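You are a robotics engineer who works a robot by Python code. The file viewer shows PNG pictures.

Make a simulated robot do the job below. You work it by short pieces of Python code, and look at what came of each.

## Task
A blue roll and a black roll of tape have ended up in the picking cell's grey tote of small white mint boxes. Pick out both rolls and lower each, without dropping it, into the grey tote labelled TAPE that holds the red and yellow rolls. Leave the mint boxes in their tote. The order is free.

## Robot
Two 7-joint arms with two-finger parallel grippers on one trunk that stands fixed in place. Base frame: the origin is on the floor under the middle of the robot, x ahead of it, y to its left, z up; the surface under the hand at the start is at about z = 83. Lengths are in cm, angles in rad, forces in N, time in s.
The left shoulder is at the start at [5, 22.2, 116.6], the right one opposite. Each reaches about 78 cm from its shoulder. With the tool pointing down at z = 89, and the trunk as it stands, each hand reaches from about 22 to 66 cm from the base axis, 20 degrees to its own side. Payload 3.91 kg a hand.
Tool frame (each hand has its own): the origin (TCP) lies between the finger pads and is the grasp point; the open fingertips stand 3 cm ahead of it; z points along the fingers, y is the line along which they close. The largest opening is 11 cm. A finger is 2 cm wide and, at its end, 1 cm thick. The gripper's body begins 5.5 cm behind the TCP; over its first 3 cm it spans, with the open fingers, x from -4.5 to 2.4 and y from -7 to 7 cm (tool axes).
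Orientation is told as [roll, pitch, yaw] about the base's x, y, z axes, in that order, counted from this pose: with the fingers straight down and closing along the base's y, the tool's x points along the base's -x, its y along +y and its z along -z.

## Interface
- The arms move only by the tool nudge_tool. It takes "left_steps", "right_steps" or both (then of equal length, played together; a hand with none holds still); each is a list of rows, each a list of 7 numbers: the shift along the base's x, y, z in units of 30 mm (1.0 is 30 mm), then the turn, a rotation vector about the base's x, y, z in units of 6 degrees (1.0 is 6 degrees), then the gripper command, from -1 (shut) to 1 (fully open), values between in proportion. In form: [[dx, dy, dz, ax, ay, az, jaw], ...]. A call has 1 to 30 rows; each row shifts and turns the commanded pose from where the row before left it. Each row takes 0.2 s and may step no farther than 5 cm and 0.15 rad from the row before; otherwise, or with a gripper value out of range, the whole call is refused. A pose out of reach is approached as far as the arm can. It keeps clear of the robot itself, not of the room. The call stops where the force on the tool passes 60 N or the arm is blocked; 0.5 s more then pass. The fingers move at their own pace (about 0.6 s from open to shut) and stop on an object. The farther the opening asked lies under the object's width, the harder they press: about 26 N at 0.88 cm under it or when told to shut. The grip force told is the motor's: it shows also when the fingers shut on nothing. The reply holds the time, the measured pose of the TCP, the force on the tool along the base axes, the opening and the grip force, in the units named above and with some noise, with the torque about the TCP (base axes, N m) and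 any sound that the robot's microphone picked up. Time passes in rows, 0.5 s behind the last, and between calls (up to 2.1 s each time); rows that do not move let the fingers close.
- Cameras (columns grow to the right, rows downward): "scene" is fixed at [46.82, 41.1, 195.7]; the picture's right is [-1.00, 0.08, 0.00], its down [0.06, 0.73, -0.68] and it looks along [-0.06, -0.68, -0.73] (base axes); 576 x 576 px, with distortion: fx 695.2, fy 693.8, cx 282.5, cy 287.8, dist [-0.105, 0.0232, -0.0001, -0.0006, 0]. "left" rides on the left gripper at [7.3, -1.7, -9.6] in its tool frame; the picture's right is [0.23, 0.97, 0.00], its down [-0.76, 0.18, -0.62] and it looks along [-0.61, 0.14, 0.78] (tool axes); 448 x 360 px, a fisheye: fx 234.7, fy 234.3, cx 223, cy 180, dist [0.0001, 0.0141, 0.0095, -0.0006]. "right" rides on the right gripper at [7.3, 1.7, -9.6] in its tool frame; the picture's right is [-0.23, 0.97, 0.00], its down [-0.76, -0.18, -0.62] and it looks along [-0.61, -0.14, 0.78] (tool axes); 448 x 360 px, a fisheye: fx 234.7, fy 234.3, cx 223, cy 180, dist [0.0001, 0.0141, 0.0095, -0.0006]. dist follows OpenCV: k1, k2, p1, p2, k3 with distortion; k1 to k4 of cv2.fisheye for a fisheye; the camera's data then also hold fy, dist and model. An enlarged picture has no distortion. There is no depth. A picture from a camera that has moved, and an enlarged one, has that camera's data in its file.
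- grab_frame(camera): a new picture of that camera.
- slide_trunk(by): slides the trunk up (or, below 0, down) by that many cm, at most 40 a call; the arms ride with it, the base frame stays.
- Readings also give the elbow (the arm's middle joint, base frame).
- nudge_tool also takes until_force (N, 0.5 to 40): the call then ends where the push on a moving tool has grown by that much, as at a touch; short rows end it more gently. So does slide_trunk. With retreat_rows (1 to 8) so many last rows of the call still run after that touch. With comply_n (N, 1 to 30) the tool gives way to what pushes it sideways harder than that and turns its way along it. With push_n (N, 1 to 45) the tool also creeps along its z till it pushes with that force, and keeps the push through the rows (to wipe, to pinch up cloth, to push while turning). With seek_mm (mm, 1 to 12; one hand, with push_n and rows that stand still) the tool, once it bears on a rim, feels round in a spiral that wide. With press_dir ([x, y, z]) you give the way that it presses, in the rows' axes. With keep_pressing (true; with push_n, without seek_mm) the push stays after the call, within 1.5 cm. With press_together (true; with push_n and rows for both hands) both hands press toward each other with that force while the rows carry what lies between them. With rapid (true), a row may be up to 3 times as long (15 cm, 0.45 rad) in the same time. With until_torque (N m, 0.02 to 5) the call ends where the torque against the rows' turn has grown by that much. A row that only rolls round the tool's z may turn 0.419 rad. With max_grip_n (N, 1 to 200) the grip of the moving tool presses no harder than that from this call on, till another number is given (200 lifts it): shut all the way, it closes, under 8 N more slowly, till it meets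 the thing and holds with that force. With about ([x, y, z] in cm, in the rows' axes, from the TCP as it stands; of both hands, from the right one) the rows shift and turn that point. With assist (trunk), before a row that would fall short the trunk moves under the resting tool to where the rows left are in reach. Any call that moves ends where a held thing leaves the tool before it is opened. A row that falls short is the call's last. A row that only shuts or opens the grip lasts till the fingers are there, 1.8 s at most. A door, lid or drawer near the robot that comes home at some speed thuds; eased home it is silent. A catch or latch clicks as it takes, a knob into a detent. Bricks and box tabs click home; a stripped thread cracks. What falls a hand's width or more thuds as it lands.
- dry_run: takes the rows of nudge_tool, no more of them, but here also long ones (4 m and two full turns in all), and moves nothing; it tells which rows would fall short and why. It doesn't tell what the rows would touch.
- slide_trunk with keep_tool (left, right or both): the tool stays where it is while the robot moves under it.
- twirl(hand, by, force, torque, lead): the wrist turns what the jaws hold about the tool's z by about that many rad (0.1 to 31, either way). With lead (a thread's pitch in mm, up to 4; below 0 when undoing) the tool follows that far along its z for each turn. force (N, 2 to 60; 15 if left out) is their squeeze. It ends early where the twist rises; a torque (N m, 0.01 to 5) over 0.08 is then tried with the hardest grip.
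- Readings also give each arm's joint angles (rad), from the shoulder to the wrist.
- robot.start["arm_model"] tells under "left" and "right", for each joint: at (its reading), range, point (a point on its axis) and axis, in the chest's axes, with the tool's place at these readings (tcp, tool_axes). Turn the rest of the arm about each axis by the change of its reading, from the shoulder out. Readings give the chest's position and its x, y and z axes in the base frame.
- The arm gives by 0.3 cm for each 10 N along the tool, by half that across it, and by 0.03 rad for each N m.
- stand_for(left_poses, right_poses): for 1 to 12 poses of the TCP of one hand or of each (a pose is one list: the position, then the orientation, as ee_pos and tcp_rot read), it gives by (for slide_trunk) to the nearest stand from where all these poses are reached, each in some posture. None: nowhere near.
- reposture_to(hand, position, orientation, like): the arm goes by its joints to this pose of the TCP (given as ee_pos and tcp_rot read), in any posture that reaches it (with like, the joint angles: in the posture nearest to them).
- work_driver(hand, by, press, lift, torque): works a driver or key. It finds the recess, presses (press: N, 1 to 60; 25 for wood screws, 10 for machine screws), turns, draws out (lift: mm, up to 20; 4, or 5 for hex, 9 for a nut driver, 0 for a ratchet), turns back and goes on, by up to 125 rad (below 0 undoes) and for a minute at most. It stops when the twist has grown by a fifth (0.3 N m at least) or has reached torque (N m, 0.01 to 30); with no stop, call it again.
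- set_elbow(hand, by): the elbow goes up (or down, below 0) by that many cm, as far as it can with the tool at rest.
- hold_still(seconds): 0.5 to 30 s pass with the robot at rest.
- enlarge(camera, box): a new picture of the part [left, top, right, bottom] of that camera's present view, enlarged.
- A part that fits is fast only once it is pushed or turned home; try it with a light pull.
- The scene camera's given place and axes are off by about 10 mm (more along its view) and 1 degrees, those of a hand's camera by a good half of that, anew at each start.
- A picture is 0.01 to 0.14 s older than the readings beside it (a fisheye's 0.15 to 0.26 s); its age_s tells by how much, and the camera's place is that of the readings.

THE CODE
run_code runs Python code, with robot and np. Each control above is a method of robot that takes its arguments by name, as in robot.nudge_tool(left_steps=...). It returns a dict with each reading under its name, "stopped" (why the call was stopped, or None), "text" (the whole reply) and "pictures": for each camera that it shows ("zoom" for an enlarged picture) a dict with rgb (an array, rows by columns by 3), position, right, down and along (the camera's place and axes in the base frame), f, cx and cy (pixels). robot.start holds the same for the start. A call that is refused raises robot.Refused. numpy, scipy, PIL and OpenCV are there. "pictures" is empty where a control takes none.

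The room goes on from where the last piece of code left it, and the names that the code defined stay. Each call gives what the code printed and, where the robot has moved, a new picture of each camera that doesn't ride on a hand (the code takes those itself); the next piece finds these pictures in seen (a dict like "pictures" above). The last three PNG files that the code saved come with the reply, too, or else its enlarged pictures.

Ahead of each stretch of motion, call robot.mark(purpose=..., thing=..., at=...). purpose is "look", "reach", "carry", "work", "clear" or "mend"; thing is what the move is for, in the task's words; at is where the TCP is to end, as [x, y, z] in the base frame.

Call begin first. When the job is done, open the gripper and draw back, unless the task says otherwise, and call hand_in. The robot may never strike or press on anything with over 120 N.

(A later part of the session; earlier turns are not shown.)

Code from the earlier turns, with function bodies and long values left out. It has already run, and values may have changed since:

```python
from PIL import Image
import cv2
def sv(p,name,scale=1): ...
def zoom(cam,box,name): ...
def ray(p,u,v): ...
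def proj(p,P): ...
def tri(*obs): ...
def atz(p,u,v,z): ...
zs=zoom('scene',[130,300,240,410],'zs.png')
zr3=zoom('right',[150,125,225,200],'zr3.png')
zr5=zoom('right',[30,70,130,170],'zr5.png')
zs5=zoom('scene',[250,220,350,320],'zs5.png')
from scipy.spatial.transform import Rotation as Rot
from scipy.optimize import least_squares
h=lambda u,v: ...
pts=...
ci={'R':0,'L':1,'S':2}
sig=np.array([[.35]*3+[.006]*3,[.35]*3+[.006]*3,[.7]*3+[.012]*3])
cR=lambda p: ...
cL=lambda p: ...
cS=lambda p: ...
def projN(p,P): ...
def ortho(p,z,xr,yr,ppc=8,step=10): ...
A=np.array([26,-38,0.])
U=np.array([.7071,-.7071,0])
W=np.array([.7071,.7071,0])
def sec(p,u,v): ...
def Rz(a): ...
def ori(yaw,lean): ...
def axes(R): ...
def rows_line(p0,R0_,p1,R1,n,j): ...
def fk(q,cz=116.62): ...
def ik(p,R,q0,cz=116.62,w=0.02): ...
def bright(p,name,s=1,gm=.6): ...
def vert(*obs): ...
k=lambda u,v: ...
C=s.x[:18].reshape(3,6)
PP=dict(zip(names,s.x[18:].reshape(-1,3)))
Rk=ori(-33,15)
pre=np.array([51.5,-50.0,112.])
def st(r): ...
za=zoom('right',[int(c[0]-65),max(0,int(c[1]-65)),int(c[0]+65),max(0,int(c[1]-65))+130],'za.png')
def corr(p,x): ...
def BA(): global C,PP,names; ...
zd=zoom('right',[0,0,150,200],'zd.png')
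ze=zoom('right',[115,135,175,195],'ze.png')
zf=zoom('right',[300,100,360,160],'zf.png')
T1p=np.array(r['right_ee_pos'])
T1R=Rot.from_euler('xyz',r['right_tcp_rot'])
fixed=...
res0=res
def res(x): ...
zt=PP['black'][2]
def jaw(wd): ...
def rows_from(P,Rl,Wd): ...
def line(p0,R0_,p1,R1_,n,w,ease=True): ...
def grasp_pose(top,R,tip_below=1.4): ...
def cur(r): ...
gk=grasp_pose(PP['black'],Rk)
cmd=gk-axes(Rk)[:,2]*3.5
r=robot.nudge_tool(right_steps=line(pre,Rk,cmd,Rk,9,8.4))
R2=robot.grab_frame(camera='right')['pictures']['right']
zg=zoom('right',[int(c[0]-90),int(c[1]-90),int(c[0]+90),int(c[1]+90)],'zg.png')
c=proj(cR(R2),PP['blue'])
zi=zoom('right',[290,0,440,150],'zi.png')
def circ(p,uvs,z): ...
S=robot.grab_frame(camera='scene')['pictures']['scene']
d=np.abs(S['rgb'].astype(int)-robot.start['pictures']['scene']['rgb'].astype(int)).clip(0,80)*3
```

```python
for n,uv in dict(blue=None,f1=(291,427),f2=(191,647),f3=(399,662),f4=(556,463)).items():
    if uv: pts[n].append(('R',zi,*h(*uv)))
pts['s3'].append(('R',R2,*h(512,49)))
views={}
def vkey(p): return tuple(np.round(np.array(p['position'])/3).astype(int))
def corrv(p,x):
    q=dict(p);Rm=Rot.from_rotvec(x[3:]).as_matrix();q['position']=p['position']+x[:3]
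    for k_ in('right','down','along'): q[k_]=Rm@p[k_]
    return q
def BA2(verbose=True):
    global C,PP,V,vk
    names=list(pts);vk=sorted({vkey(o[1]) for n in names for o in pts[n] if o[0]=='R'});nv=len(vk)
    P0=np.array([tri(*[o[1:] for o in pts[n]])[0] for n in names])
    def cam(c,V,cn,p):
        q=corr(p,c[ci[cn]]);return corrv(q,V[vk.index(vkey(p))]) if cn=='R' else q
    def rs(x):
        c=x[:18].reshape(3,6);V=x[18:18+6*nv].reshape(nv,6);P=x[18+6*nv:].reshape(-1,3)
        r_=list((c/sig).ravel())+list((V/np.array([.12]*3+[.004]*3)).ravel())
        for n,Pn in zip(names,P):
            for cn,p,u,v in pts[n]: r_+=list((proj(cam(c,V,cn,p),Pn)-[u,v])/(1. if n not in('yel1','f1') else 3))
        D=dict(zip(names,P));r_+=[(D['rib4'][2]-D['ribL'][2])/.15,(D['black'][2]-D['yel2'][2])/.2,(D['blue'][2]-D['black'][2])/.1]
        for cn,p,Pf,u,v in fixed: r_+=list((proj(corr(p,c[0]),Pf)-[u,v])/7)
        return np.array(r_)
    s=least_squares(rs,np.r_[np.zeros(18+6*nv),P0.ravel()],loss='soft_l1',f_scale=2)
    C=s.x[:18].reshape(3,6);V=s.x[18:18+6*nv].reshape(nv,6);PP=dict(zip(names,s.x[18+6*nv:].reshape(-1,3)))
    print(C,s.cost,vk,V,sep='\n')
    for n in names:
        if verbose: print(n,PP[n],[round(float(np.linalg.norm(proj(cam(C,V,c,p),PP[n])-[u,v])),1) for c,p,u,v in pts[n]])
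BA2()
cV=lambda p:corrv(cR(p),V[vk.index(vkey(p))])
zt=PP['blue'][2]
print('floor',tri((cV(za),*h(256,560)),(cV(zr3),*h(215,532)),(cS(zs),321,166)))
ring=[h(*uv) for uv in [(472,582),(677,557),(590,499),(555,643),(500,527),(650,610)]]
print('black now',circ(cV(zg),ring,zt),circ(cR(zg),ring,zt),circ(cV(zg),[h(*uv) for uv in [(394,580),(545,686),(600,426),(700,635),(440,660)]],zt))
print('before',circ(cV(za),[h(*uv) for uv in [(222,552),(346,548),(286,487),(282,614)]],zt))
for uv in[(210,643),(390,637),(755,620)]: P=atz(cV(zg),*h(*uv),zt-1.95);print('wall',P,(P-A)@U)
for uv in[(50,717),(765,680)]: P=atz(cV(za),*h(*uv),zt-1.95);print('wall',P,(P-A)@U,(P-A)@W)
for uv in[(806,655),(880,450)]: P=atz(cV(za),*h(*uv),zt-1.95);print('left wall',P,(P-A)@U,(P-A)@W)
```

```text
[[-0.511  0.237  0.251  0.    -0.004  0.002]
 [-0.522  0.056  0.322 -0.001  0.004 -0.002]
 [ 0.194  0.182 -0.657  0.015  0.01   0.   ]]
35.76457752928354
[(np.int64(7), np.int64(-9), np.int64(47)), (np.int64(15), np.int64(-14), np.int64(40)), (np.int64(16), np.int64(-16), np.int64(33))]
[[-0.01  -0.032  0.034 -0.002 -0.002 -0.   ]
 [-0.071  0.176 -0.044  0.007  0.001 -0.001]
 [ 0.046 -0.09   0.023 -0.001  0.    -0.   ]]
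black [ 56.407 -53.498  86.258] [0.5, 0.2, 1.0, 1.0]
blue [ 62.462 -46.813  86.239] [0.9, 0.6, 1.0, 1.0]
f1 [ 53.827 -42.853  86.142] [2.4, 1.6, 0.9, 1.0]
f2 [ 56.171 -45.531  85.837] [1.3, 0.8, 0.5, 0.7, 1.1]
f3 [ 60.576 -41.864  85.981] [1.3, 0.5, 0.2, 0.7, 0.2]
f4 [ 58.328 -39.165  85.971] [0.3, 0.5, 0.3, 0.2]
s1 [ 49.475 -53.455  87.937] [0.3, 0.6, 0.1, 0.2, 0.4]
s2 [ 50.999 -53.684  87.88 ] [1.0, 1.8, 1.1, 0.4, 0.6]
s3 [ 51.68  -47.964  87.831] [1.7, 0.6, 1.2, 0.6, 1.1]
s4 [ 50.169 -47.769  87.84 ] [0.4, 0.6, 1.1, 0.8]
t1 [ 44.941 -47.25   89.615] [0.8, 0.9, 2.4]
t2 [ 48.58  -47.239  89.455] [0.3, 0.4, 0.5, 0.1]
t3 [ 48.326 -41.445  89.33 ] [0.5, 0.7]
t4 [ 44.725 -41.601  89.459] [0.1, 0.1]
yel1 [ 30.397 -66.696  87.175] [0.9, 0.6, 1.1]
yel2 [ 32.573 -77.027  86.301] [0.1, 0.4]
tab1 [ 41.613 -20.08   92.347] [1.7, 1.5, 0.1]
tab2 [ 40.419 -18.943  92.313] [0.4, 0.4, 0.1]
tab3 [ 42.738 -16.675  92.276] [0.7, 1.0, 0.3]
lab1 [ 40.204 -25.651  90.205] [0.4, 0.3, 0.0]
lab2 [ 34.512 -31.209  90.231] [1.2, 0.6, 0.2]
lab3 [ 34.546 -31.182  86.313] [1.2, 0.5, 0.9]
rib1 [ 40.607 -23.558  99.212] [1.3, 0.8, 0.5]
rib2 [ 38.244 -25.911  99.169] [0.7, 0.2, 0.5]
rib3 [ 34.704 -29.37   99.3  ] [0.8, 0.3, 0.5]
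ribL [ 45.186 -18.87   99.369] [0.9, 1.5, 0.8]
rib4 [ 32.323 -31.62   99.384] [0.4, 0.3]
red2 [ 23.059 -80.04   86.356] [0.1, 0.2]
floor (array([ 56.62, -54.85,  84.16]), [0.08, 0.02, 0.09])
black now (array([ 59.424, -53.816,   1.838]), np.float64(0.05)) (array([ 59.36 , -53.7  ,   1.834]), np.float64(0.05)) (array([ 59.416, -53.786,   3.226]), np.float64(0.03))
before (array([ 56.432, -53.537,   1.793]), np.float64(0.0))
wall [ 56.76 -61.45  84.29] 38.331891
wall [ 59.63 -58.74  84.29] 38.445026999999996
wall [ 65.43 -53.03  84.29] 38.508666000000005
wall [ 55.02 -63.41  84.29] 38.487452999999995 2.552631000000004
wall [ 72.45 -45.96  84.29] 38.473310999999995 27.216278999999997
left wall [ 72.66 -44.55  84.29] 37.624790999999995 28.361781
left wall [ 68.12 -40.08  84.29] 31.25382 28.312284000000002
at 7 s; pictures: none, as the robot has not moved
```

```python
K=np.array([59.38,-53.73,86.2]);Bl=np.array([62.43,-46.74,86.2]);FL=84.25
def box(x,y,z,n=7):
    return np.stack(np.meshgrid(np.linspace(*x,n),np.linspace(*y,n),np.linspace(*z,n)),-1).reshape(-1,3)
def hand_pts(wd):
    d={}
    d['f']=np.vstack([box((-1,1),(s*wd/2,s*(wd/2+1)),(0.6,3),9) for s in(1,-1)]+[box((-1.2,1.2),(s*wd/2,s*(wd/2+1.5)),(-5.5,.6)) for s in(1,-1)])
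    d['body']=np.vstack([box((-2.5,2.4),(-6.2,6.2),(-10.5,-5.5)),box((-4.5,-2.4),(-2.5,2.5),(-12,-6.5)),box((-3.3,3.3),(-3.3,3.3),(-16,-10.5))])
    cb=np.array([[-0.23,0.97,0],[-0.76,-0.18,-0.62],[-0.61,-0.14,0.78]])
    d['cam']=box((-1.6,1.6),(-1.6,1.6),(-3,0))@cb+[7.3,1.2,-9.6]
    return d
def cyl(P,c,r_=3.22): 
    dr=np.linalg.norm(P[:,:2]-c[:2],axis=1)-r_;dz=P[:,2]-c[2]
    return np.where((dr>0)&(dz>0),np.hypot(dr,dz),np.maximum(dr,dz)).min()
for yaw in(-55,-60,-63,-66,-70):
  for lean in(20,24):
    R=ori(yaw,lean);g=grasp_pose(K,R,1.3);H={k_:g+v@axes(R).T for k_,v in hand_pts(7.5).items()};al=np.vstack(list(H.values()));al=al[al[:,2]<100]
    q,e=ik(g,R,np.array(r['right_joint angles']))
    print(yaw,lean,g,'blue %.2f'%cyl(H['f'],Bl),'far wall %.2f'%(38.4-((al-A)@U).max()),'left wall %.2f'%(28.3-((al-A)@W).max()),'cam z %.1f'%H['cam'][:,2].min(),q,round(e,2))
```

```text
-55 20 [ 58.927 -53.083  87.719] blue 0.05 far wall 1.69 left wall 8.56 cam z 92.8 [ 1.438  0.727 -1.851  0.559 -1.583  1.054 -2.265] 0.0
-55 24 [ 58.846 -52.968  87.641] blue -0.06 far wall 1.66 left wall 8.43 cam z 91.9 [ 1.458  0.783 -1.888  0.707 -1.687  1.003 -2.123] 0.0
-60 20 [ 58.985 -53.046  87.719] blue 0.28 far wall 1.31 left wall 8.11 cam z 92.8 [ 1.433  0.691 -1.856  0.503 -1.582  1.079 -2.195] 0.0
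-60 24 [ 58.915 -52.924  87.641] blue 0.24 far wall 1.28 left wall 7.92 cam z 91.9 [ 1.455  0.748 -1.895  0.658 -1.686  1.033 -2.05 ] 0.0
-63 20 [ 59.022 -53.027  87.719] blue 0.49 far wall 1.09 left wall 7.87 cam z 92.8 [ 1.428  0.665 -1.857  0.46  -1.58   1.094 -2.16 ] 0.0
-63 24 [ 58.957 -52.901  87.641] blue 0.39 far wall 1.06 left wall 7.64 cam z 91.9 [ 1.451  0.724 -1.899  0.622 -1.681  1.052 -2.011] 0.0
-66 20 [ 59.059 -53.009  87.719] blue 0.59 far wall 0.87 left wall 7.60 cam z 92.8 [ 1.421  0.634 -1.856  0.407 -1.575  1.111 -2.131] 0.0
-66 24 [ 59.001 -52.88   87.641] blue 0.44 far wall 0.85 left wall 7.38 cam z 91.9 [ 1.447  0.698 -1.902  0.581 -1.675  1.07  -1.977] 0.0
-70 20 [ 59.11  -52.988  87.719] blue 0.81 far wall 0.60 left wall 6.81 cam z 92.8 [ 1.406  0.578 -1.849  0.301 -1.562  1.134 -2.113] 0.0
-70 24 [ 59.062 -52.855  87.641] blue 0.66 far wall 0.58 left wall 6.56 cam z 91.9 [ 1.438  0.658 -1.904  0.513 -1.662  1.095 -1.939] 0.0
at 7 s; pictures: none, as the robot has not moved
```

```python
Rk2=ori(-65,22);gk2=grasp_pose(K,Rk2,1.3)
robot.mark(purpose='reach',thing='black roll of tape',at=[float(x) for x in gk2])
c2=gk2-axes(Rk2)[:,2]*2.8
rows=line(cmd,Rk,c2,Rk2,6,7.6);d=robot.dry_run(right_steps=rows+line(c2,Rk2,gk2,Rk2,3,7.6))['text'];print(d)
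if d.startswith('every'):
    r=robot.nudge_tool(right_steps=rows);st(r);cmd=c2;print(cmd,Rk2.as_euler('xyz'))
    R3=robot.grab_frame(camera='right')['pictures']['right'];bright(R3,'r3.png',2,.7)
    c=proj(cR(R3),K);print(c*2)
    zj=zoom('right',[int(c[0]-90),int(c[1]-90),int(c[0]+90),int(c[1]+90)],'zj.png');bright(zj,'zj.png',2,.6);print(proj(cR(zj),K)*2)
    zh=zoom('scene',[120,260,250,390],'zh.png')
```

```text
every row is in reach
stopped None t 8.3
  right_ee_pos [58.44, -51.95, 90.43]
  right_tcp_rot [0.0, -0.385, -1.137]
  right_contact_force [0.1, 0.2, 0.3]
  right_gripper_width 7.61
  right_grasp_force 0.2
  right_joint angles [1.532, 0.752, -1.941, 0.705, -1.651, 1.131, -1.955]
  right_elbow [28.0, -41.19, 115.43]
  chest position [0.02, 0.02, 116.75]
[ 58.573 -51.999  90.278] [ 0.    -0.384 -1.134]
[462.791 269.402]
zj.png (448, 448, 3) {'position': array([ 55.85, -41.82,  96.55]), 'right': array([0.973, 0.215, 0.084]), 'down': array([ 0.037, -0.502,  0.864]), 'along': array([ 0.228, -0.838, -0.496]), 'f': 489.2, 'cx': 201.6, 'cy': 345.7, 'age_s': 0.21}
[438.655 499.768]
zh.png (576, 576, 3) {'position': array([ 46.82,  41.1 , 195.7 ]), 'right': array([-0.997,  0.083,  0.   ]), 'down': array([ 0.06 ,  0.726, -0.685]), 'along': array([-0.057, -0.683, -0.729]), 'f': 3051.4, 'cx': 718.5, 'cy': 122.7, 'age_s': 0.097}
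at 8 s; pictures: scene, r3.png, zj.png, zh.png
```

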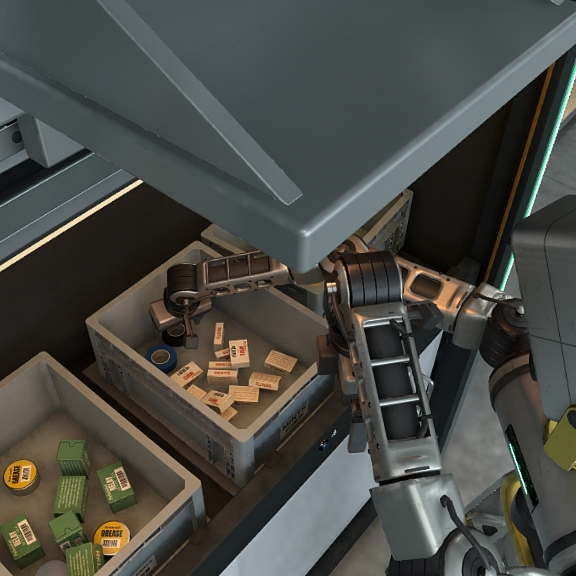

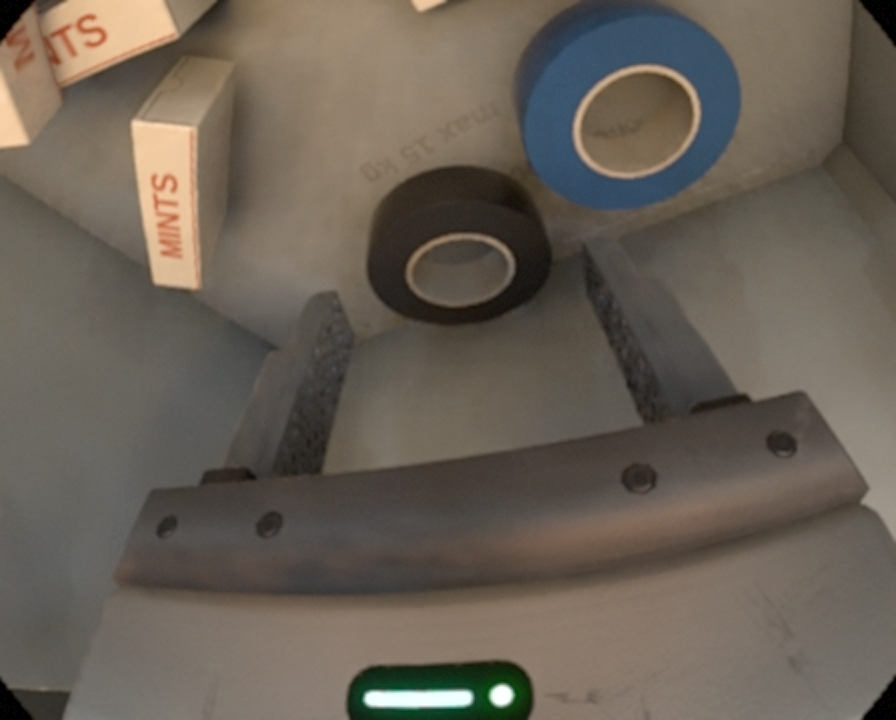

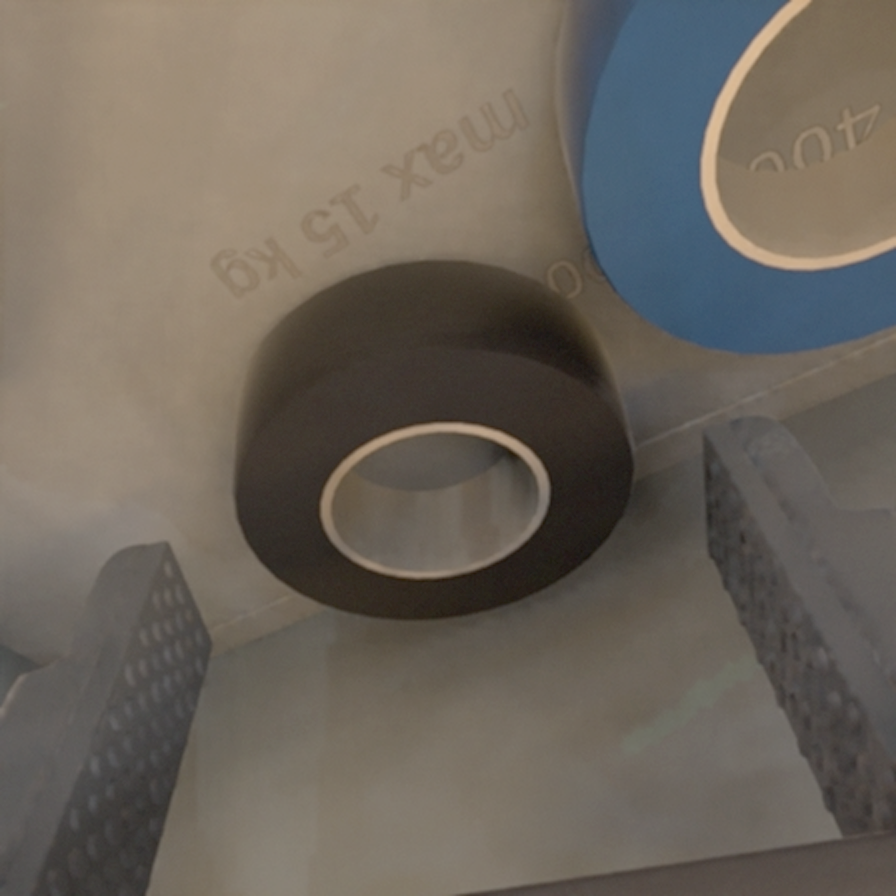

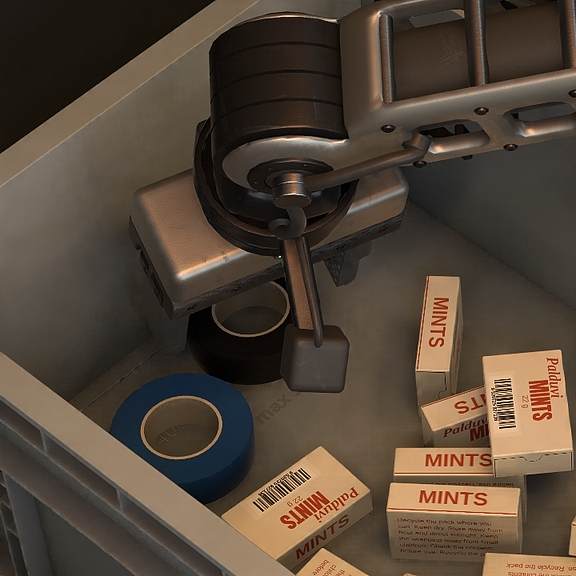

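```python
r=robot.nudge_tool(right_steps=line(cmd,Rk2,gk2,Rk2,5,7.6,False),until_force=5);st(r)
if r['stopped'] is None:
    cmd=gk2
    r=robot.nudge_tool(right_steps=[[0,0,0,0,0,0,-1]]);st(r)
R4=robot.grab_frame(camera='right')['pictures']['right'];bright(R4,'r4.png',2,.7)
zh=zoom('scene',[120,260,250,390],'zh.png')
```

```text
stopped None t 9.9
  right_ee_pos [58.89, -52.88, 87.66]
  right_tcp_rot [-0.004, -0.385, -1.135]
  right_contact_force [0.0, -0.9, -0.2]
  right_gripper_width 7.61
  right_grasp_force 0.0
  right_joint angles [1.443, 0.682, -1.909, 0.531, -1.607, 1.077, -2.049]
  right_elbow [29.07, -39.69, 113.08]
  chest position [0.01, 0.02, 116.75]
stopped None t 10.8
  right_ee_pos [58.89, -52.92, 87.66]
  right_tcp_rot [-0.005, -0.387, -1.138]
  right_contact_force [0.3, 0.0, 0.1]
  right_gripper_width 6.17
  right_grasp_force 26.3
  right_joint angles [1.443, 0.682, -1.911, 0.529, -1.609, 1.075, -2.049]
  right_elbow [29.07, -39.69, 113.08]
  chest position [0.02, 0.02, 116.75]
zh.png (576, 576, 3) {'position': array([ 46.82,  41.1 , 195.7 ]), 'right': array([-0.997,  0.083,  0.   ]), 'down': array([ 0.06 ,  0.726, -0.685]), 'along': array([-0.057, -0.683, -0.729]), 'f': 3051.4, 'cx': 718.5, 'cy': 122.7, 'age_s': 0.109}
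at 11 s; pictures: scene, r4.png, zh.png
```

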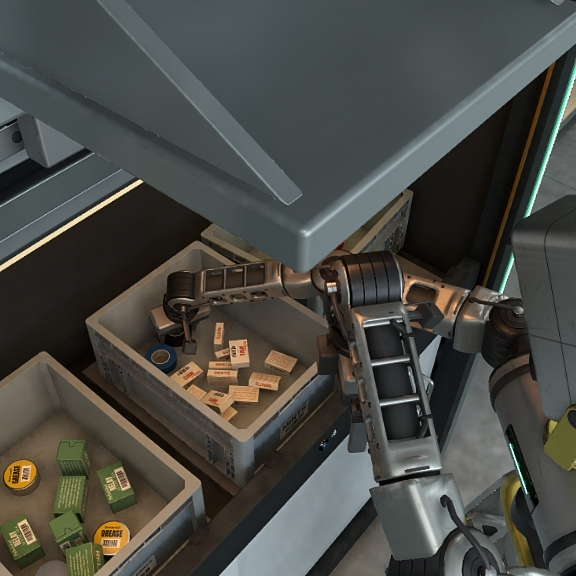

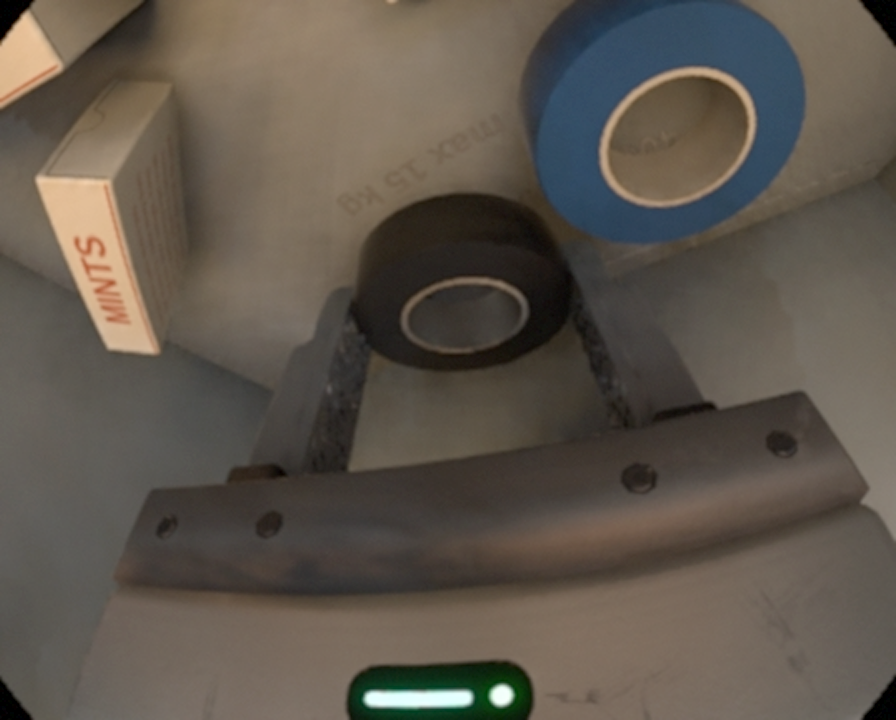

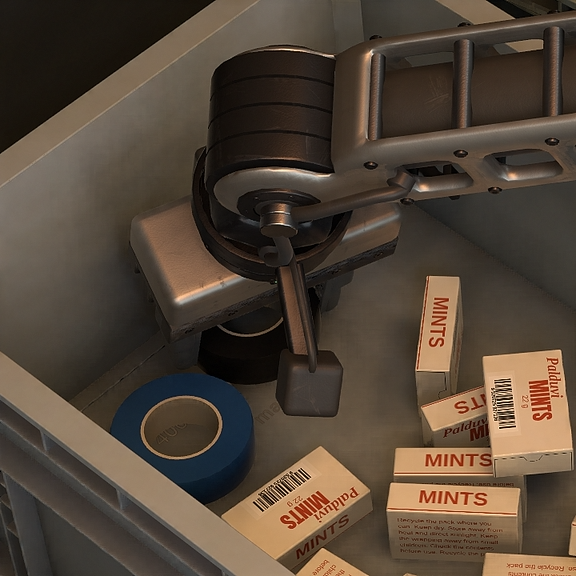

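```python
RIM=99.3
print('near-left inner chamfer pts',tri((cV(zr5),*h(846,510)),(cV(zd),*h(150,80)),(cS(zs5),356,377)))
for nm,p,uvs in [('near inner edge',cV(zr5),[(22,122),(400,290),(822,470)]),('left inner edge',cV(zr5),[(846,510),(757,890)]),('far inner edge',cV(zr5),[(0,740),(490,890)]),('left inner edge',cV(zd),[(150,80),(400,450),(672,815)]),('far inner edge',cV(zd),[(215,884),(662,830)]),('right inner',cV(zd),[(0,808),(190,878)])]:
    print(nm,[atz(p,*h(*uv),RIM)[:2] for uv in uvs])
for nm,p,uvs in [('far floor',cV(zr5),[(115,517),(780,765)]),('far floor',cV(zd),[(350,752),(595,724)]),('right floor',cV(zd),[(0,505),(332,746)]),('near floor',cV(zd),[(0,262),(240,218)])]:
    print(nm,[atz(p,*h(*uv),FL)[:2] for uv in uvs])
print('red1',atz(cV(zr5),*h(684,539),86.2),'yel1',PP['yel1'],'yel2',PP['yel2'],'red2',PP['red2'])
print(circ(cV(zr5),[h(*uv) for uv in [(392,505),(440,573),(500,593),(541,555),(435,465)]],86.25))
print(circ(cV(zr5),[h(*uv) for uv in [(617,525),(655,580),(710,598),(752,555)]],86.25))
```

```text
near-left inner chamfer pts (array([ 31.92, -51.15,  99.94]), [0.07, 0.01, 0.08])
near inner edge [array([ 15.73, -69.46]), array([ 22.25, -61.86]), array([ 30.65, -51.66])]
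left inner edge [array([ 32.16, -51.57]), array([ 47.32, -64.55])]
far inner edge [array([ 33.05, -90.56]), array([ 44.57, -76.37])]
left inner edge [array([ 31.51, -51.39]), array([ 35.83, -55.43]), array([ 50.82, -67.08])]
far inner edge [array([ 27.59, -97.09]), array([ 51.  , -69.12])]
right inner [array([ 20.14, -91.93]), array([ 26.44, -96.9 ])]
far floor [array([ 28.45, -95.3 ]), array([ 49.04, -71.25])]
far floor [array([ 27.74, -95.71]), array([ 44.33, -76.68])]
right floor [array([ 12.69, -83.52]), array([ 26.51, -95.8 ])]
near floor [array([ 16.35, -68.17]), array([ 24.02, -59.12])]
red1 [ 35.34 -67.22  86.2 ] yel1 [ 30.397 -66.696  87.175] yel2 [ 32.573 -77.027  86.301] red2 [ 23.059 -80.04   86.356]
(array([ 32.615, -77.063,   3.203]), np.float64(0.02))
(array([ 35.347, -67.151,   3.064]), np.float64(0.01))
at 11 s; pictures: none, as the robot has not moved
```

```python
O=np.array([31.3,-50.9,0]);Aa=np.array([.766,-.642,0]);Bb=np.array([-.642,-.766,0])
def tp(a,b,z=86.2): return O+a*Aa+b*Bb+[0,0,z]
def wall_clear(P):
    out=[]
    for o,e1,e2,r1,r2 in[(A,U,W,(1.8,38.4),(1.7,28.3)),(O,Aa,Bb,(0,26.5),(0,36.8))]:
        a=(P-o)@e1;b=(P-o)@e2
        din=np.minimum(np.minimum(a-r1[0],r1[1]-a),np.minimum(b-r2[0],r2[1]-b))
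        dh=np.where(din>-0.9,din,-din-1.8);dz=P[:,2]-99.6
        out.append(np.where((dh>0)&(dz>0),np.hypot(dh,dz),np.maximum(dh,dz)).min())
    return min(out)
from scipy.interpolate import BSpline
def arc(ctrl,n,deg=3):
    ctrl=np.array(ctrl,float);m=len(ctrl);deg=min(deg,m-1)
    kn=np.r_[[0]*deg,np.linspace(0,1,m-deg+1),[1]*deg];D=BSpline(kn,ctrl,deg)(np.linspace(0,1,600))
    L=np.r_[0,np.cumsum(np.sqrt((np.diff(D[:,:3],axis=0)**2).sum(1)+(0.35*np.diff(D[:,3]))**2))]
    t=np.linspace(0,1,n+1);s_=(0.4*t+0.6*t*t*(3-2*t))*L[-1]
    return np.stack([np.interp(s_,L,D[:,i]) for i in range(D.shape[1])],1)
def check(D,q0,roll=None,wd=None):
    q=np.array(q0)
    for x in D:
        R=ori(x[3],x[4]);Hh=np.vstack(list(hand_pts(wd or x[5]).values())+([roll] if roll is not None else []))@axes(R).T+x[:3]
        q,e=ik(x[:3],R,q);print(x.round(1),'clear %.1f'%wall_clear(Hh),q.round(2),round(e,2))
def rowsD(D): return rows_from(list(D[:,:3]),[ori(x[3],x[4]) for x in D],D[:,5])
def roll_pts(top,g,R):
    t=np.linspace(0,2*np.pi,24);P=np.vstack([np.stack([top[0]+3.25*np.cos(t),top[1]+3.25*np.sin(t),np.full_like(t,z)],1) for z in(top[2],top[2]-1.95)])
    return (P-g)@axes(R)
rollK=roll_pts(K,gk2,Rk2)
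T1=tp(21.7,10.3);RT1=ori(-51,22);gT1=grasp_pose(T1,RT1,1.3);print(T1,gT1)
hov=gT1+[-.5,.6,9]
D=arc([[*gk2,-65,22,0],[57.8,-51.6,96,-65,22,0],[55.5,-52,107.5,-63,22,0],[48,-61.5,108.5,-57,22,0],[39.3,-71.3,108,-52,22,0],[39.8,-70.9,102,-51,22,0],[*hov,-51,22,0]],20)
check(D,r['right_joint angles'],rollK,6.3)
print(robot.dry_run(right_steps=rowsD(D)+line(hov,RT1,gT1-[0,0,1],RT1,4,0))['text'])
```

```text
[ 41.31  -72.721  86.2  ] [ 40.768 -72.052  87.682]
[ 59.  -52.9  87.7 -65.   22.    0. ] clear 0.4 [ 1.44  0.68 -1.91  0.52 -1.61  1.08 -2.06] 0.0
[ 58.8 -52.8  88.9 -65.   22.    0. ] clear 0.7 [ 1.48  0.71 -1.92  0.6  -1.62  1.1  -2.02] 0.0
[ 58.6 -52.5  90.5 -65.   22.    0. ] clear 1.0 [ 1.53  0.75 -1.93  0.68 -1.64  1.13 -1.99] 0.0
[ 58.3 -52.3  92.5 -64.9  22.    0. ] clear 1.4 [ 1.59  0.79 -1.94  0.76 -1.66  1.17 -1.96] 0.0
[ 57.9 -52.1  94.8 -64.7  22.    0. ] clear 1.8 [ 1.65  0.83 -1.94  0.83 -1.68  1.22 -1.94] 0.0
[ 57.3 -52.1  97.4 -64.4  22.    0. ] clear 2.2 [ 1.71  0.86 -1.94  0.89 -1.69  1.27 -1.94] 0.0
[ 56.7 -52.2 100.2 -64.   22.    0. ] clear 2.6 [ 1.77  0.9  -1.94  0.94 -1.7   1.32 -1.95] 0.0
[ 55.7 -52.8 103.  -63.2  22.    0. ] clear 2.9 [ 1.84  0.94 -1.93  0.99 -1.71  1.38 -1.98] 0.0
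[ 54.3 -54.  105.5 -62.1  22.    0. ] clear 3.9 [ 1.91  0.99 -1.93  1.03 -1.72  1.43 -2.03] 0.0
[ 52.5 -56.  107.2 -60.6  22.    0. ] clear 4.3 [ 1.96  1.06 -1.92  1.06 -1.73  1.46 -2.1 ] 0.0
[ 50.4 -58.4 108.  -59.   22.    0. ] clear 5.0 [ 2.    1.13 -1.92  1.08 -1.75  1.47 -2.18] 0.0
[ 48.3 -60.9 108.2 -57.5  22.    0. ] clear 5.2 [ 2.03  1.2  -1.92  1.09 -1.76  1.47 -2.27] 0.0
[ 46.2 -63.4 108.3 -56.1  22.    0. ] clear 5.2 [ 2.05  1.27 -1.91  1.09 -1.77  1.46 -2.36] 0.0
[ 44.2 -65.8 108.1 -54.8  22.    0. ] clear 5.1 [ 2.07  1.33 -1.91  1.08 -1.78  1.46 -2.46] 0.0
[ 42.2 -68.  107.6 -53.6  22.    0. ] clear 5.2 [ 2.08  1.38 -1.91  1.06 -1.78  1.44 -2.55] 0.0
[ 40.6 -69.9 106.2 -52.4  22.    0. ] clear 4.5 [ 2.07  1.42 -1.91  1.04 -1.78  1.4  -2.63] 0.0
[ 40.  -70.7 103.9 -51.6  22.    0. ] clear 3.2 [ 2.03  1.45 -1.93  1.03 -1.75  1.34 -2.66] 0.0
[ 39.9 -71.  101.6 -51.2  22.    0. ] clear 2.9 [ 1.98  1.45 -1.96  1.03 -1.71  1.27 -2.66] 0.0
[ 40.  -71.2  99.6 -51.1  22.    0. ] clear 2.7 [ 1.93  1.45 -1.99  1.02 -1.68  1.2  -2.66] 0.0
[ 40.2 -71.3  97.9 -51.   22.    0. ] clear 2.5 [ 1.89  1.44 -2.01  1.   -1.65  1.15 -2.66] 0.0
[ 40.3 -71.5  96.7 -51.   22.    0. ] clear 2.4 [ 1.85  1.43 -2.02  0.98 -1.62  1.11 -2.66] 0.0
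every row is in reach
at 11 s; pictures: scene
```

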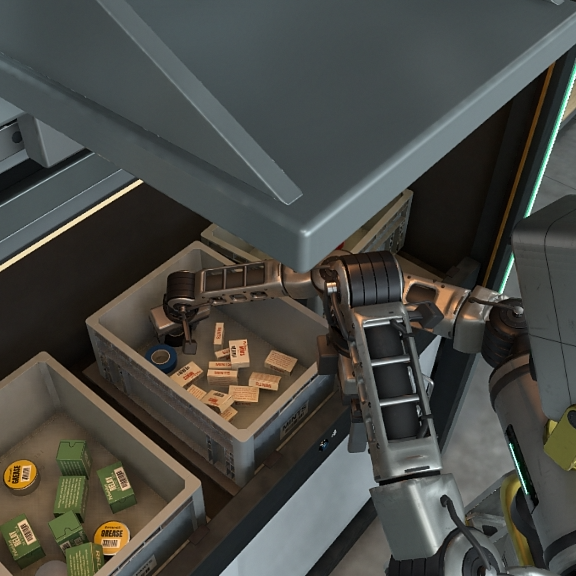

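```python
robot.mark(purpose='carry',thing='black roll of tape',at=[float(x) for x in gT1])
r=robot.nudge_tool(right_steps=rowsD(D));st(r);cmd=hov
R5=robot.grab_frame(camera='right')['pictures']['right'];bright(R5,'r5.png',2,.7)
zk=zoom('right',[0,0,448,360],'zk.png');bright(zk,'zk.png',2,.6)
o=(255*(ortho(cR(zk),86.2,(10,55),(-98,-52),ppc=18,step=5)/255.)**.6).astype('uint8')
for P in(T1,tp(8.2,20.7),PP['yel2'],PP['red2'],np.array([35.35,-67.2,86.2])): cv2.circle(o,(int((-52-P[1])*18),int((55-P[0])*18)),58,(255,0,255),1)
Image.fromarray(o).save('o6.png')
```

```text
stopped None t 15.2
  right_ee_pos [40.15, -71.6, 96.55]
  right_tcp_rot [0.002, -0.384, -0.896]
  right_contact_force [0.4, -0.1, -1.1]
  right_gripper_width 6.17
  right_grasp_force 25.4
  right_joint angles [1.766, 1.435, -1.918, 0.981, -1.637, 1.11, -2.66]
  right_elbow [10.82, -51.39, 117.29]
  chest position [0.03, 0.01, 116.75]
zk.png (448, 448, 3) {'position': array([ 34.9 , -62.36, 102.71]), 'right': array([0.891, 0.445, 0.088]), 'down': array([ 0.155, -0.48 ,  0.864]), 'along': array([ 0.427, -0.756, -0.497]), 'f': 104.5, 'cx': 223.8, 'cy': 223.8, 'age_s': 0.214}
at 15 s; pictures: scene, r5.png, zk.png, o6.png
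```

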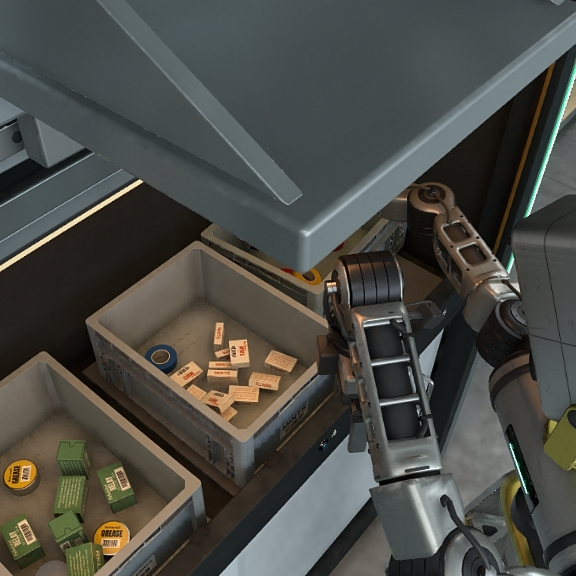

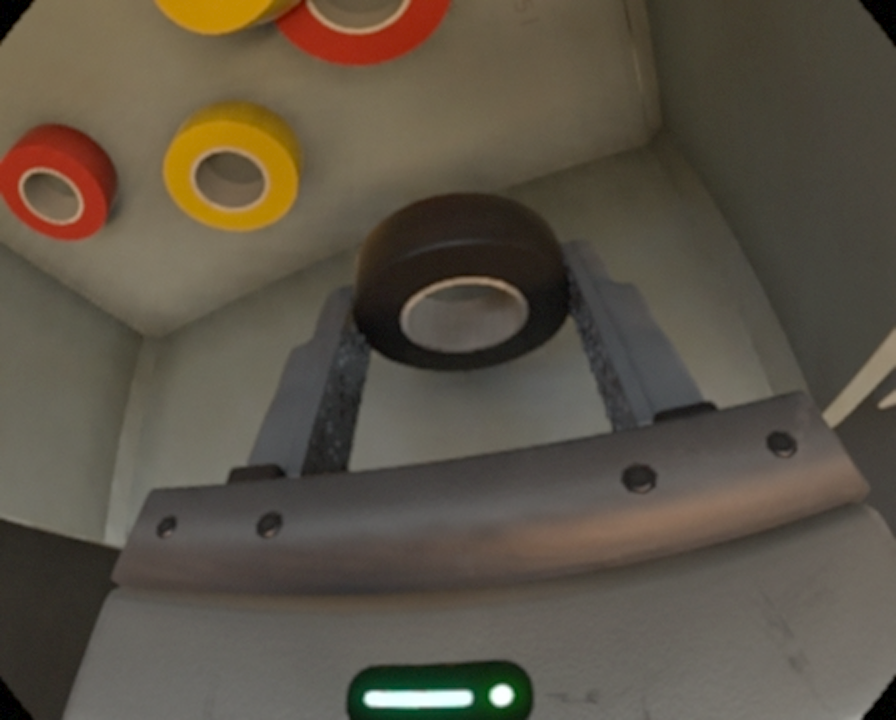

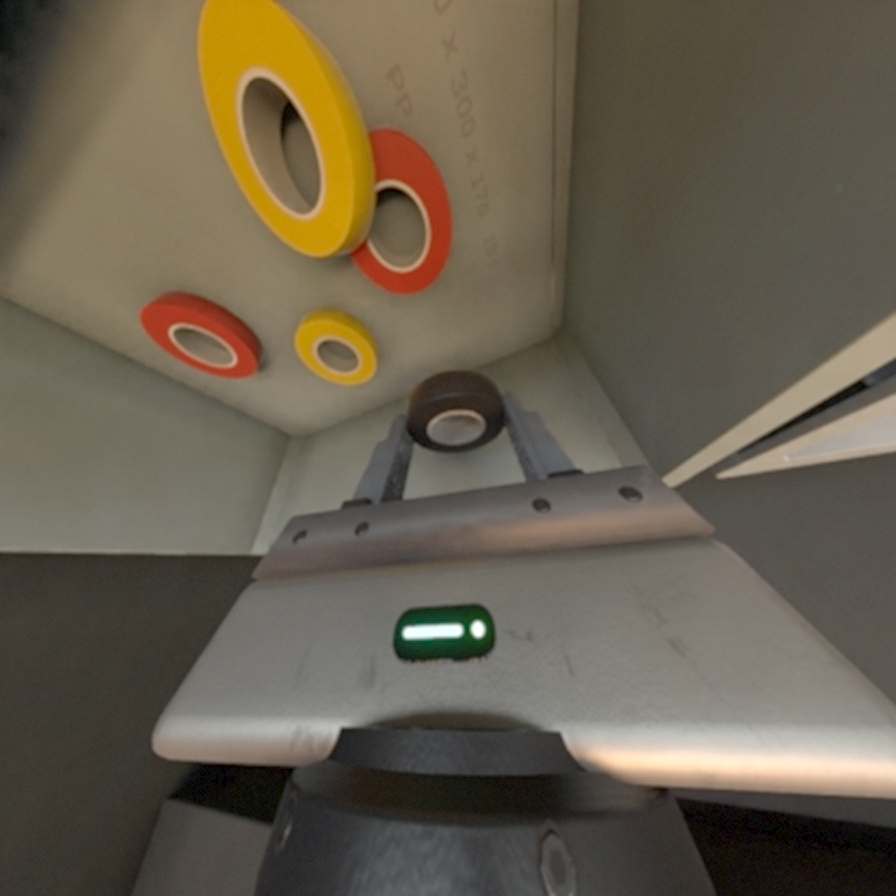

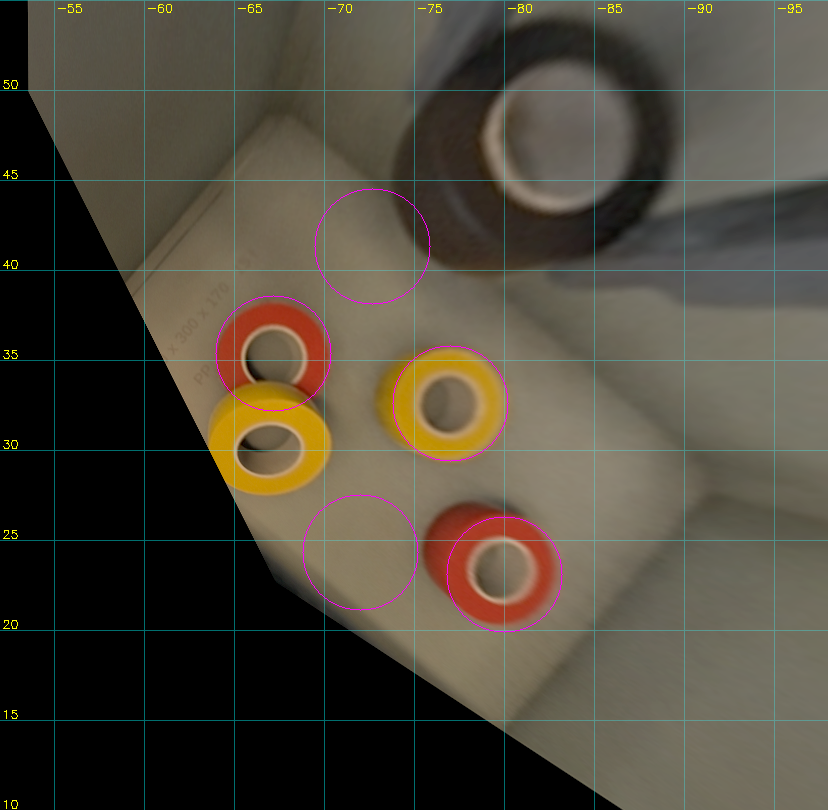

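```python
aa=[(atz(cR(R5),*h(*uv),FL)-O)@Aa for uv in[(170,335),(340,252),(520,185),(645,148)]];print('far wall a',aa)
assert min(aa)>25.7
c2=gT1+[0,0,1.2]
r=robot.nudge_tool(right_steps=line(cmd,RT1,c2,RT1,4,0));cmd=c2;st(r)
if r['stopped'] is None:
    r=robot.nudge_tool(right_steps=line(cmd,RT1,gT1-[0,0,.9],RT1,10,0,False),until_force=3);st(r)
R6=robot.grab_frame(camera='right')['pictures']['right'];bright(R6,'r6.png',2,.7)
```

```text
far wall a [np.float64(25.929920000000003), np.float64(25.889640000000004), np.float64(26.08894), np.float64(26.235039999999994)]
stopped None t 16.4
  right_ee_pos [40.84, -72.03, 88.84]
  right_tcp_rot [0.003, -0.385, -0.895]
  right_contact_force [0.3, -0.1, -0.7]
  right_gripper_width 6.17
  right_grasp_force 26.1
  right_joint angles [1.508, 1.33, -1.962, 0.838, -1.435, 0.873, -2.705]
  right_elbow [13.71, -50.93, 115.62]
  chest position [0.03, 0.01, 116.75]
stopped stopped in row 8 (right hand): the force on the tool changed by as much as was asked; the commanded pose now lies on the row's line, as far along as the tool got t 18.6
  right_ee_pos [40.75, -72.0, 87.69]
  right_tcp_rot [0.003, -0.385, -0.895]
  right_contact_force [0.5, 0.6, 0.5]
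  right_gripper_width 6.17
  right_grasp_force 26.2
  right_joint angles [1.464, 1.311, -1.958, 0.808, -1.4, 0.843, -2.719]
  right_elbow [14.17, -50.87, 115.08]
  chest position [0.02, 0.03, 116.75]
at 19 s; pictures: scene, r6.png
```

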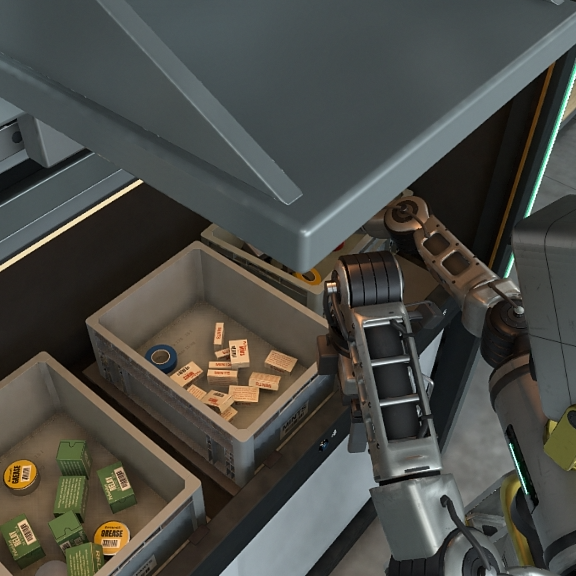

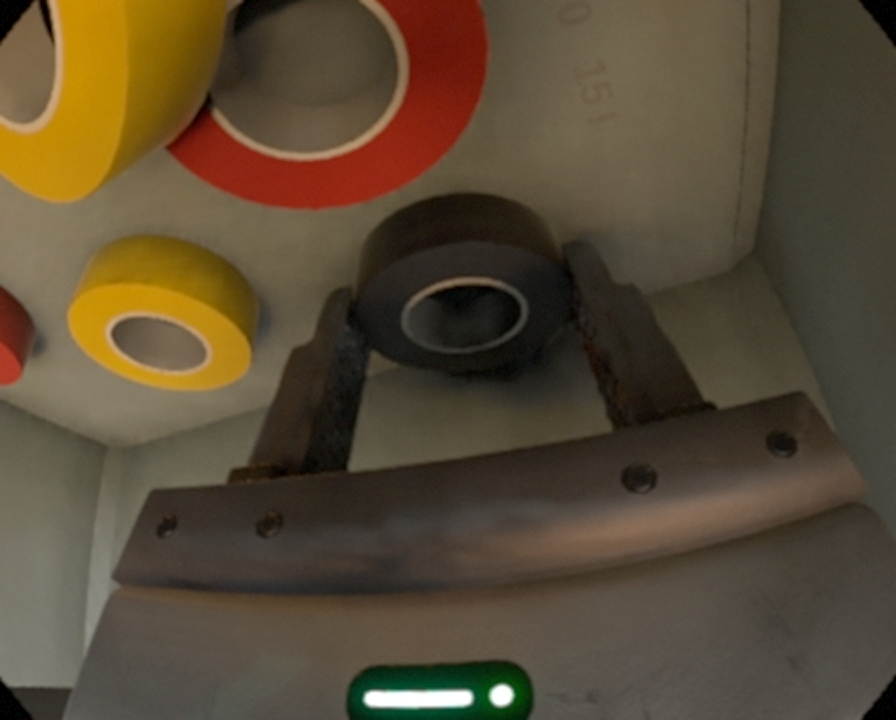

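```python
Rb=ori(-42,20);gb=grasp_pose(Bl,Rb,1.3);preb=gb-axes(Rb)[:,2]*3.2
up=gT1+[-.5,.6,5]
D=arc([[*up,-51,22,7.8],[39.6,-70.6,100,-51,22,7.8],[40,-69.5,107.5,-50,21.5,8],[50,-57,108,-46,21,8],[59,-44.5,107,-42,20,8],[59.8,-44.3,98,-42,20,8],[*preb,-42,20,8]],20)
check(D,r['right_joint angles'])
rows1=[[0,0,0,0,0,0,jaw(7.8)]]+line(gT1,RT1,up,RT1,3,7.8)
d=robot.dry_run(right_steps=rows1+rowsD(D)+line(preb,Rb,gb,Rb,2,8))['text'];print(d)
mc=min(wall_clear(np.vstack(list(hand_pts(8).values()))@axes(ori(x[3],x[4])).T+x[:3]) for x in D)
if d.startswith('every') and mc>1.8:
    robot.mark(purpose='clear',thing='black roll of tape',at=[float(x) for x in up])
    r=robot.nudge_tool(right_steps=rows1);st(r);cmd=up
    R7=robot.grab_frame(camera='right')['pictures']['right'];bright(R7,'r7.png',2,.7)
    if r['stopped'] is None:
        robot.mark(purpose='reach',thing='blue roll of tape',at=[float(x) for x in gb])
        r=robot.nudge_tool(right_steps=rowsD(D));st(r);cmd=preb;print(cmd)
        R8=robot.grab_frame(camera='right')['pictures']['right'];bright(R8,'r8.png',2,.7)
        c=proj(cR(R8),Bl)
        zm=zoom('right',[int(c[0]-90),int(c[1]-90),int(c[0]+90),int(c[1]+90)],'zm.png');bright(zm,'zm.png',2,.6);print(proj(cR(zm),Bl)*2)
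```

```text
[ 40.3 -71.5  92.7 -51.   22.    7.8] clear 2.9 [ 1.63  1.41 -1.91  0.96 -1.58  1.   -2.66] 0.0
[ 40.1 -71.3  94.1 -51.   22.    7.8] clear 2.9 [ 1.66  1.43 -1.89  0.99 -1.62  1.05 -2.65] 0.0
[ 40.  -71.1  95.9 -51.   22.    7.8] clear 3.0 [ 1.71  1.45 -1.86  1.02 -1.66  1.11 -2.64] 0.0
[ 39.9 -70.7  98.1 -50.9  21.9   7.8] clear 3.9 [ 1.76  1.47 -1.83  1.05 -1.7   1.18 -2.64] 0.0
[ 40.  -70.3 100.7 -50.7  21.9   7.8] clear 3.8 [ 1.82  1.47 -1.8   1.07 -1.74  1.26 -2.63] 0.0
[ 40.4 -69.4 103.4 -50.3  21.7   7.9] clear 3.6 [ 1.88  1.46 -1.76  1.09 -1.78  1.35 -2.63] 0.0
[ 41.6 -67.7 105.7 -49.6  21.5   8. ] clear 3.3 [ 1.92  1.43 -1.74  1.12 -1.8   1.42 -2.6 ] 0.0
[ 43.5 -65.2 107.  -48.7  21.4   8. ] clear 4.2 [ 1.93  1.39 -1.73  1.14 -1.8   1.46 -2.55] 0.0
[ 45.6 -62.5 107.6 -47.8  21.2   8. ] clear 4.8 [ 1.93  1.33 -1.73  1.17 -1.79  1.48 -2.49] 0.0
[ 47.8 -59.6 107.8 -46.8  21.1   8. ] clear 5.0 [ 1.92  1.27 -1.73  1.18 -1.78  1.48 -2.43] 0.0
[ 50.  -56.7 107.7 -45.9  20.9   8. ] clear 5.0 [ 1.9   1.2  -1.74  1.18 -1.77  1.48 -2.37] 0.0
[ 52.3 -53.8 107.6 -45.   20.7   8. ] clear 4.9 [ 1.88  1.13 -1.74  1.17 -1.76  1.48 -2.32] 0.0
[ 54.4 -50.9 107.2 -44.   20.5   8. ] clear 6.1 [ 1.86  1.05 -1.74  1.15 -1.75  1.47 -2.28] 0.0
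[ 56.4 -48.2 106.2 -43.2  20.3   8. ] clear 8.4 [ 1.82  0.97 -1.74  1.11 -1.74  1.45 -2.25] 0.0
[ 58.1 -46.1 104.3 -42.5  20.1   8. ] clear 6.5 [ 1.78  0.91 -1.74  1.08 -1.73  1.41 -2.22] 0.0
[ 59.1 -45.  101.5 -42.2  20.    8. ] clear 4.5 [ 1.72  0.87 -1.75  1.05 -1.74  1.35 -2.2 ] 0.0
[ 59.7 -44.7  98.7 -42.1  20.    8. ] clear 3.6 [ 1.66  0.84 -1.76  1.02 -1.74  1.29 -2.19] 0.0
[ 60.2 -44.8  96.1 -42.   20.    8. ] clear 3.1 [ 1.61  0.82 -1.76  0.98 -1.74  1.24 -2.2 ] 0.0
[ 60.5 -45.   93.9 -42.   20.    8. ] clear 2.7 [ 1.56  0.8  -1.76  0.93 -1.74  1.19 -2.21] 0.0
[ 60.8 -45.3  92.1 -42.   20.    8. ] clear 2.6 [ 1.53  0.77 -1.76  0.88 -1.73  1.15 -2.23] 0.0
[ 61.  -45.5  90.7 -42.   20.    8. ] clear 2.6 [ 1.5   0.75 -1.76  0.83 -1.72  1.12 -2.25] 0.0
every row is in reach
stopped None t 20.1
  right_ee_pos [40.36, -71.66, 92.69]
  right_tcp_rot [0.002, -0.385, -0.895]
  right_contact_force [0.2, -0.3, 1.0]
  right_gripper_width 7.76
  right_grasp_force 0.0
  right_joint angles [1.625, 1.41, -1.913, 0.953, -1.574, 0.993, -2.653]
  right_elbow [11.57, -51.3, 116.63]
  chest position [0.02, 0.01, 116.75]
stopped None t 24.5
  right_ee_pos [61.09, -45.43, 90.54]
  right_tcp_rot [-0.002, -0.35, -0.737]
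  right_contact_force [0.2, 0.4, -0.6]
  right_gripper_width 8.06
  right_grasp_force 0.0
  right_joint angles [1.485, 0.752, -1.752, 0.833, -1.737, 1.122, -2.239]
  right_elbow [28.02, -40.88, 114.1]
  chest position [0.03, 0.02, 116.72]
[ 61.03  -45.479  90.726]
zm.png (448, 448, 3) {'position': array([ 54.67, -37.37,  97.15]), 'right': array([0.812, 0.578, 0.077]), 'down': array([ 0.252, -0.468,  0.847]), 'along': array([ 0.526, -0.669, -0.525]), 'f': 488.0, 'cx': 201.6, 'cy': 348.1, 'age_s': 0.198}
[440.48  500.677]
at 25 s; pictures: scene, r7.png, r8.png, zm.png
```

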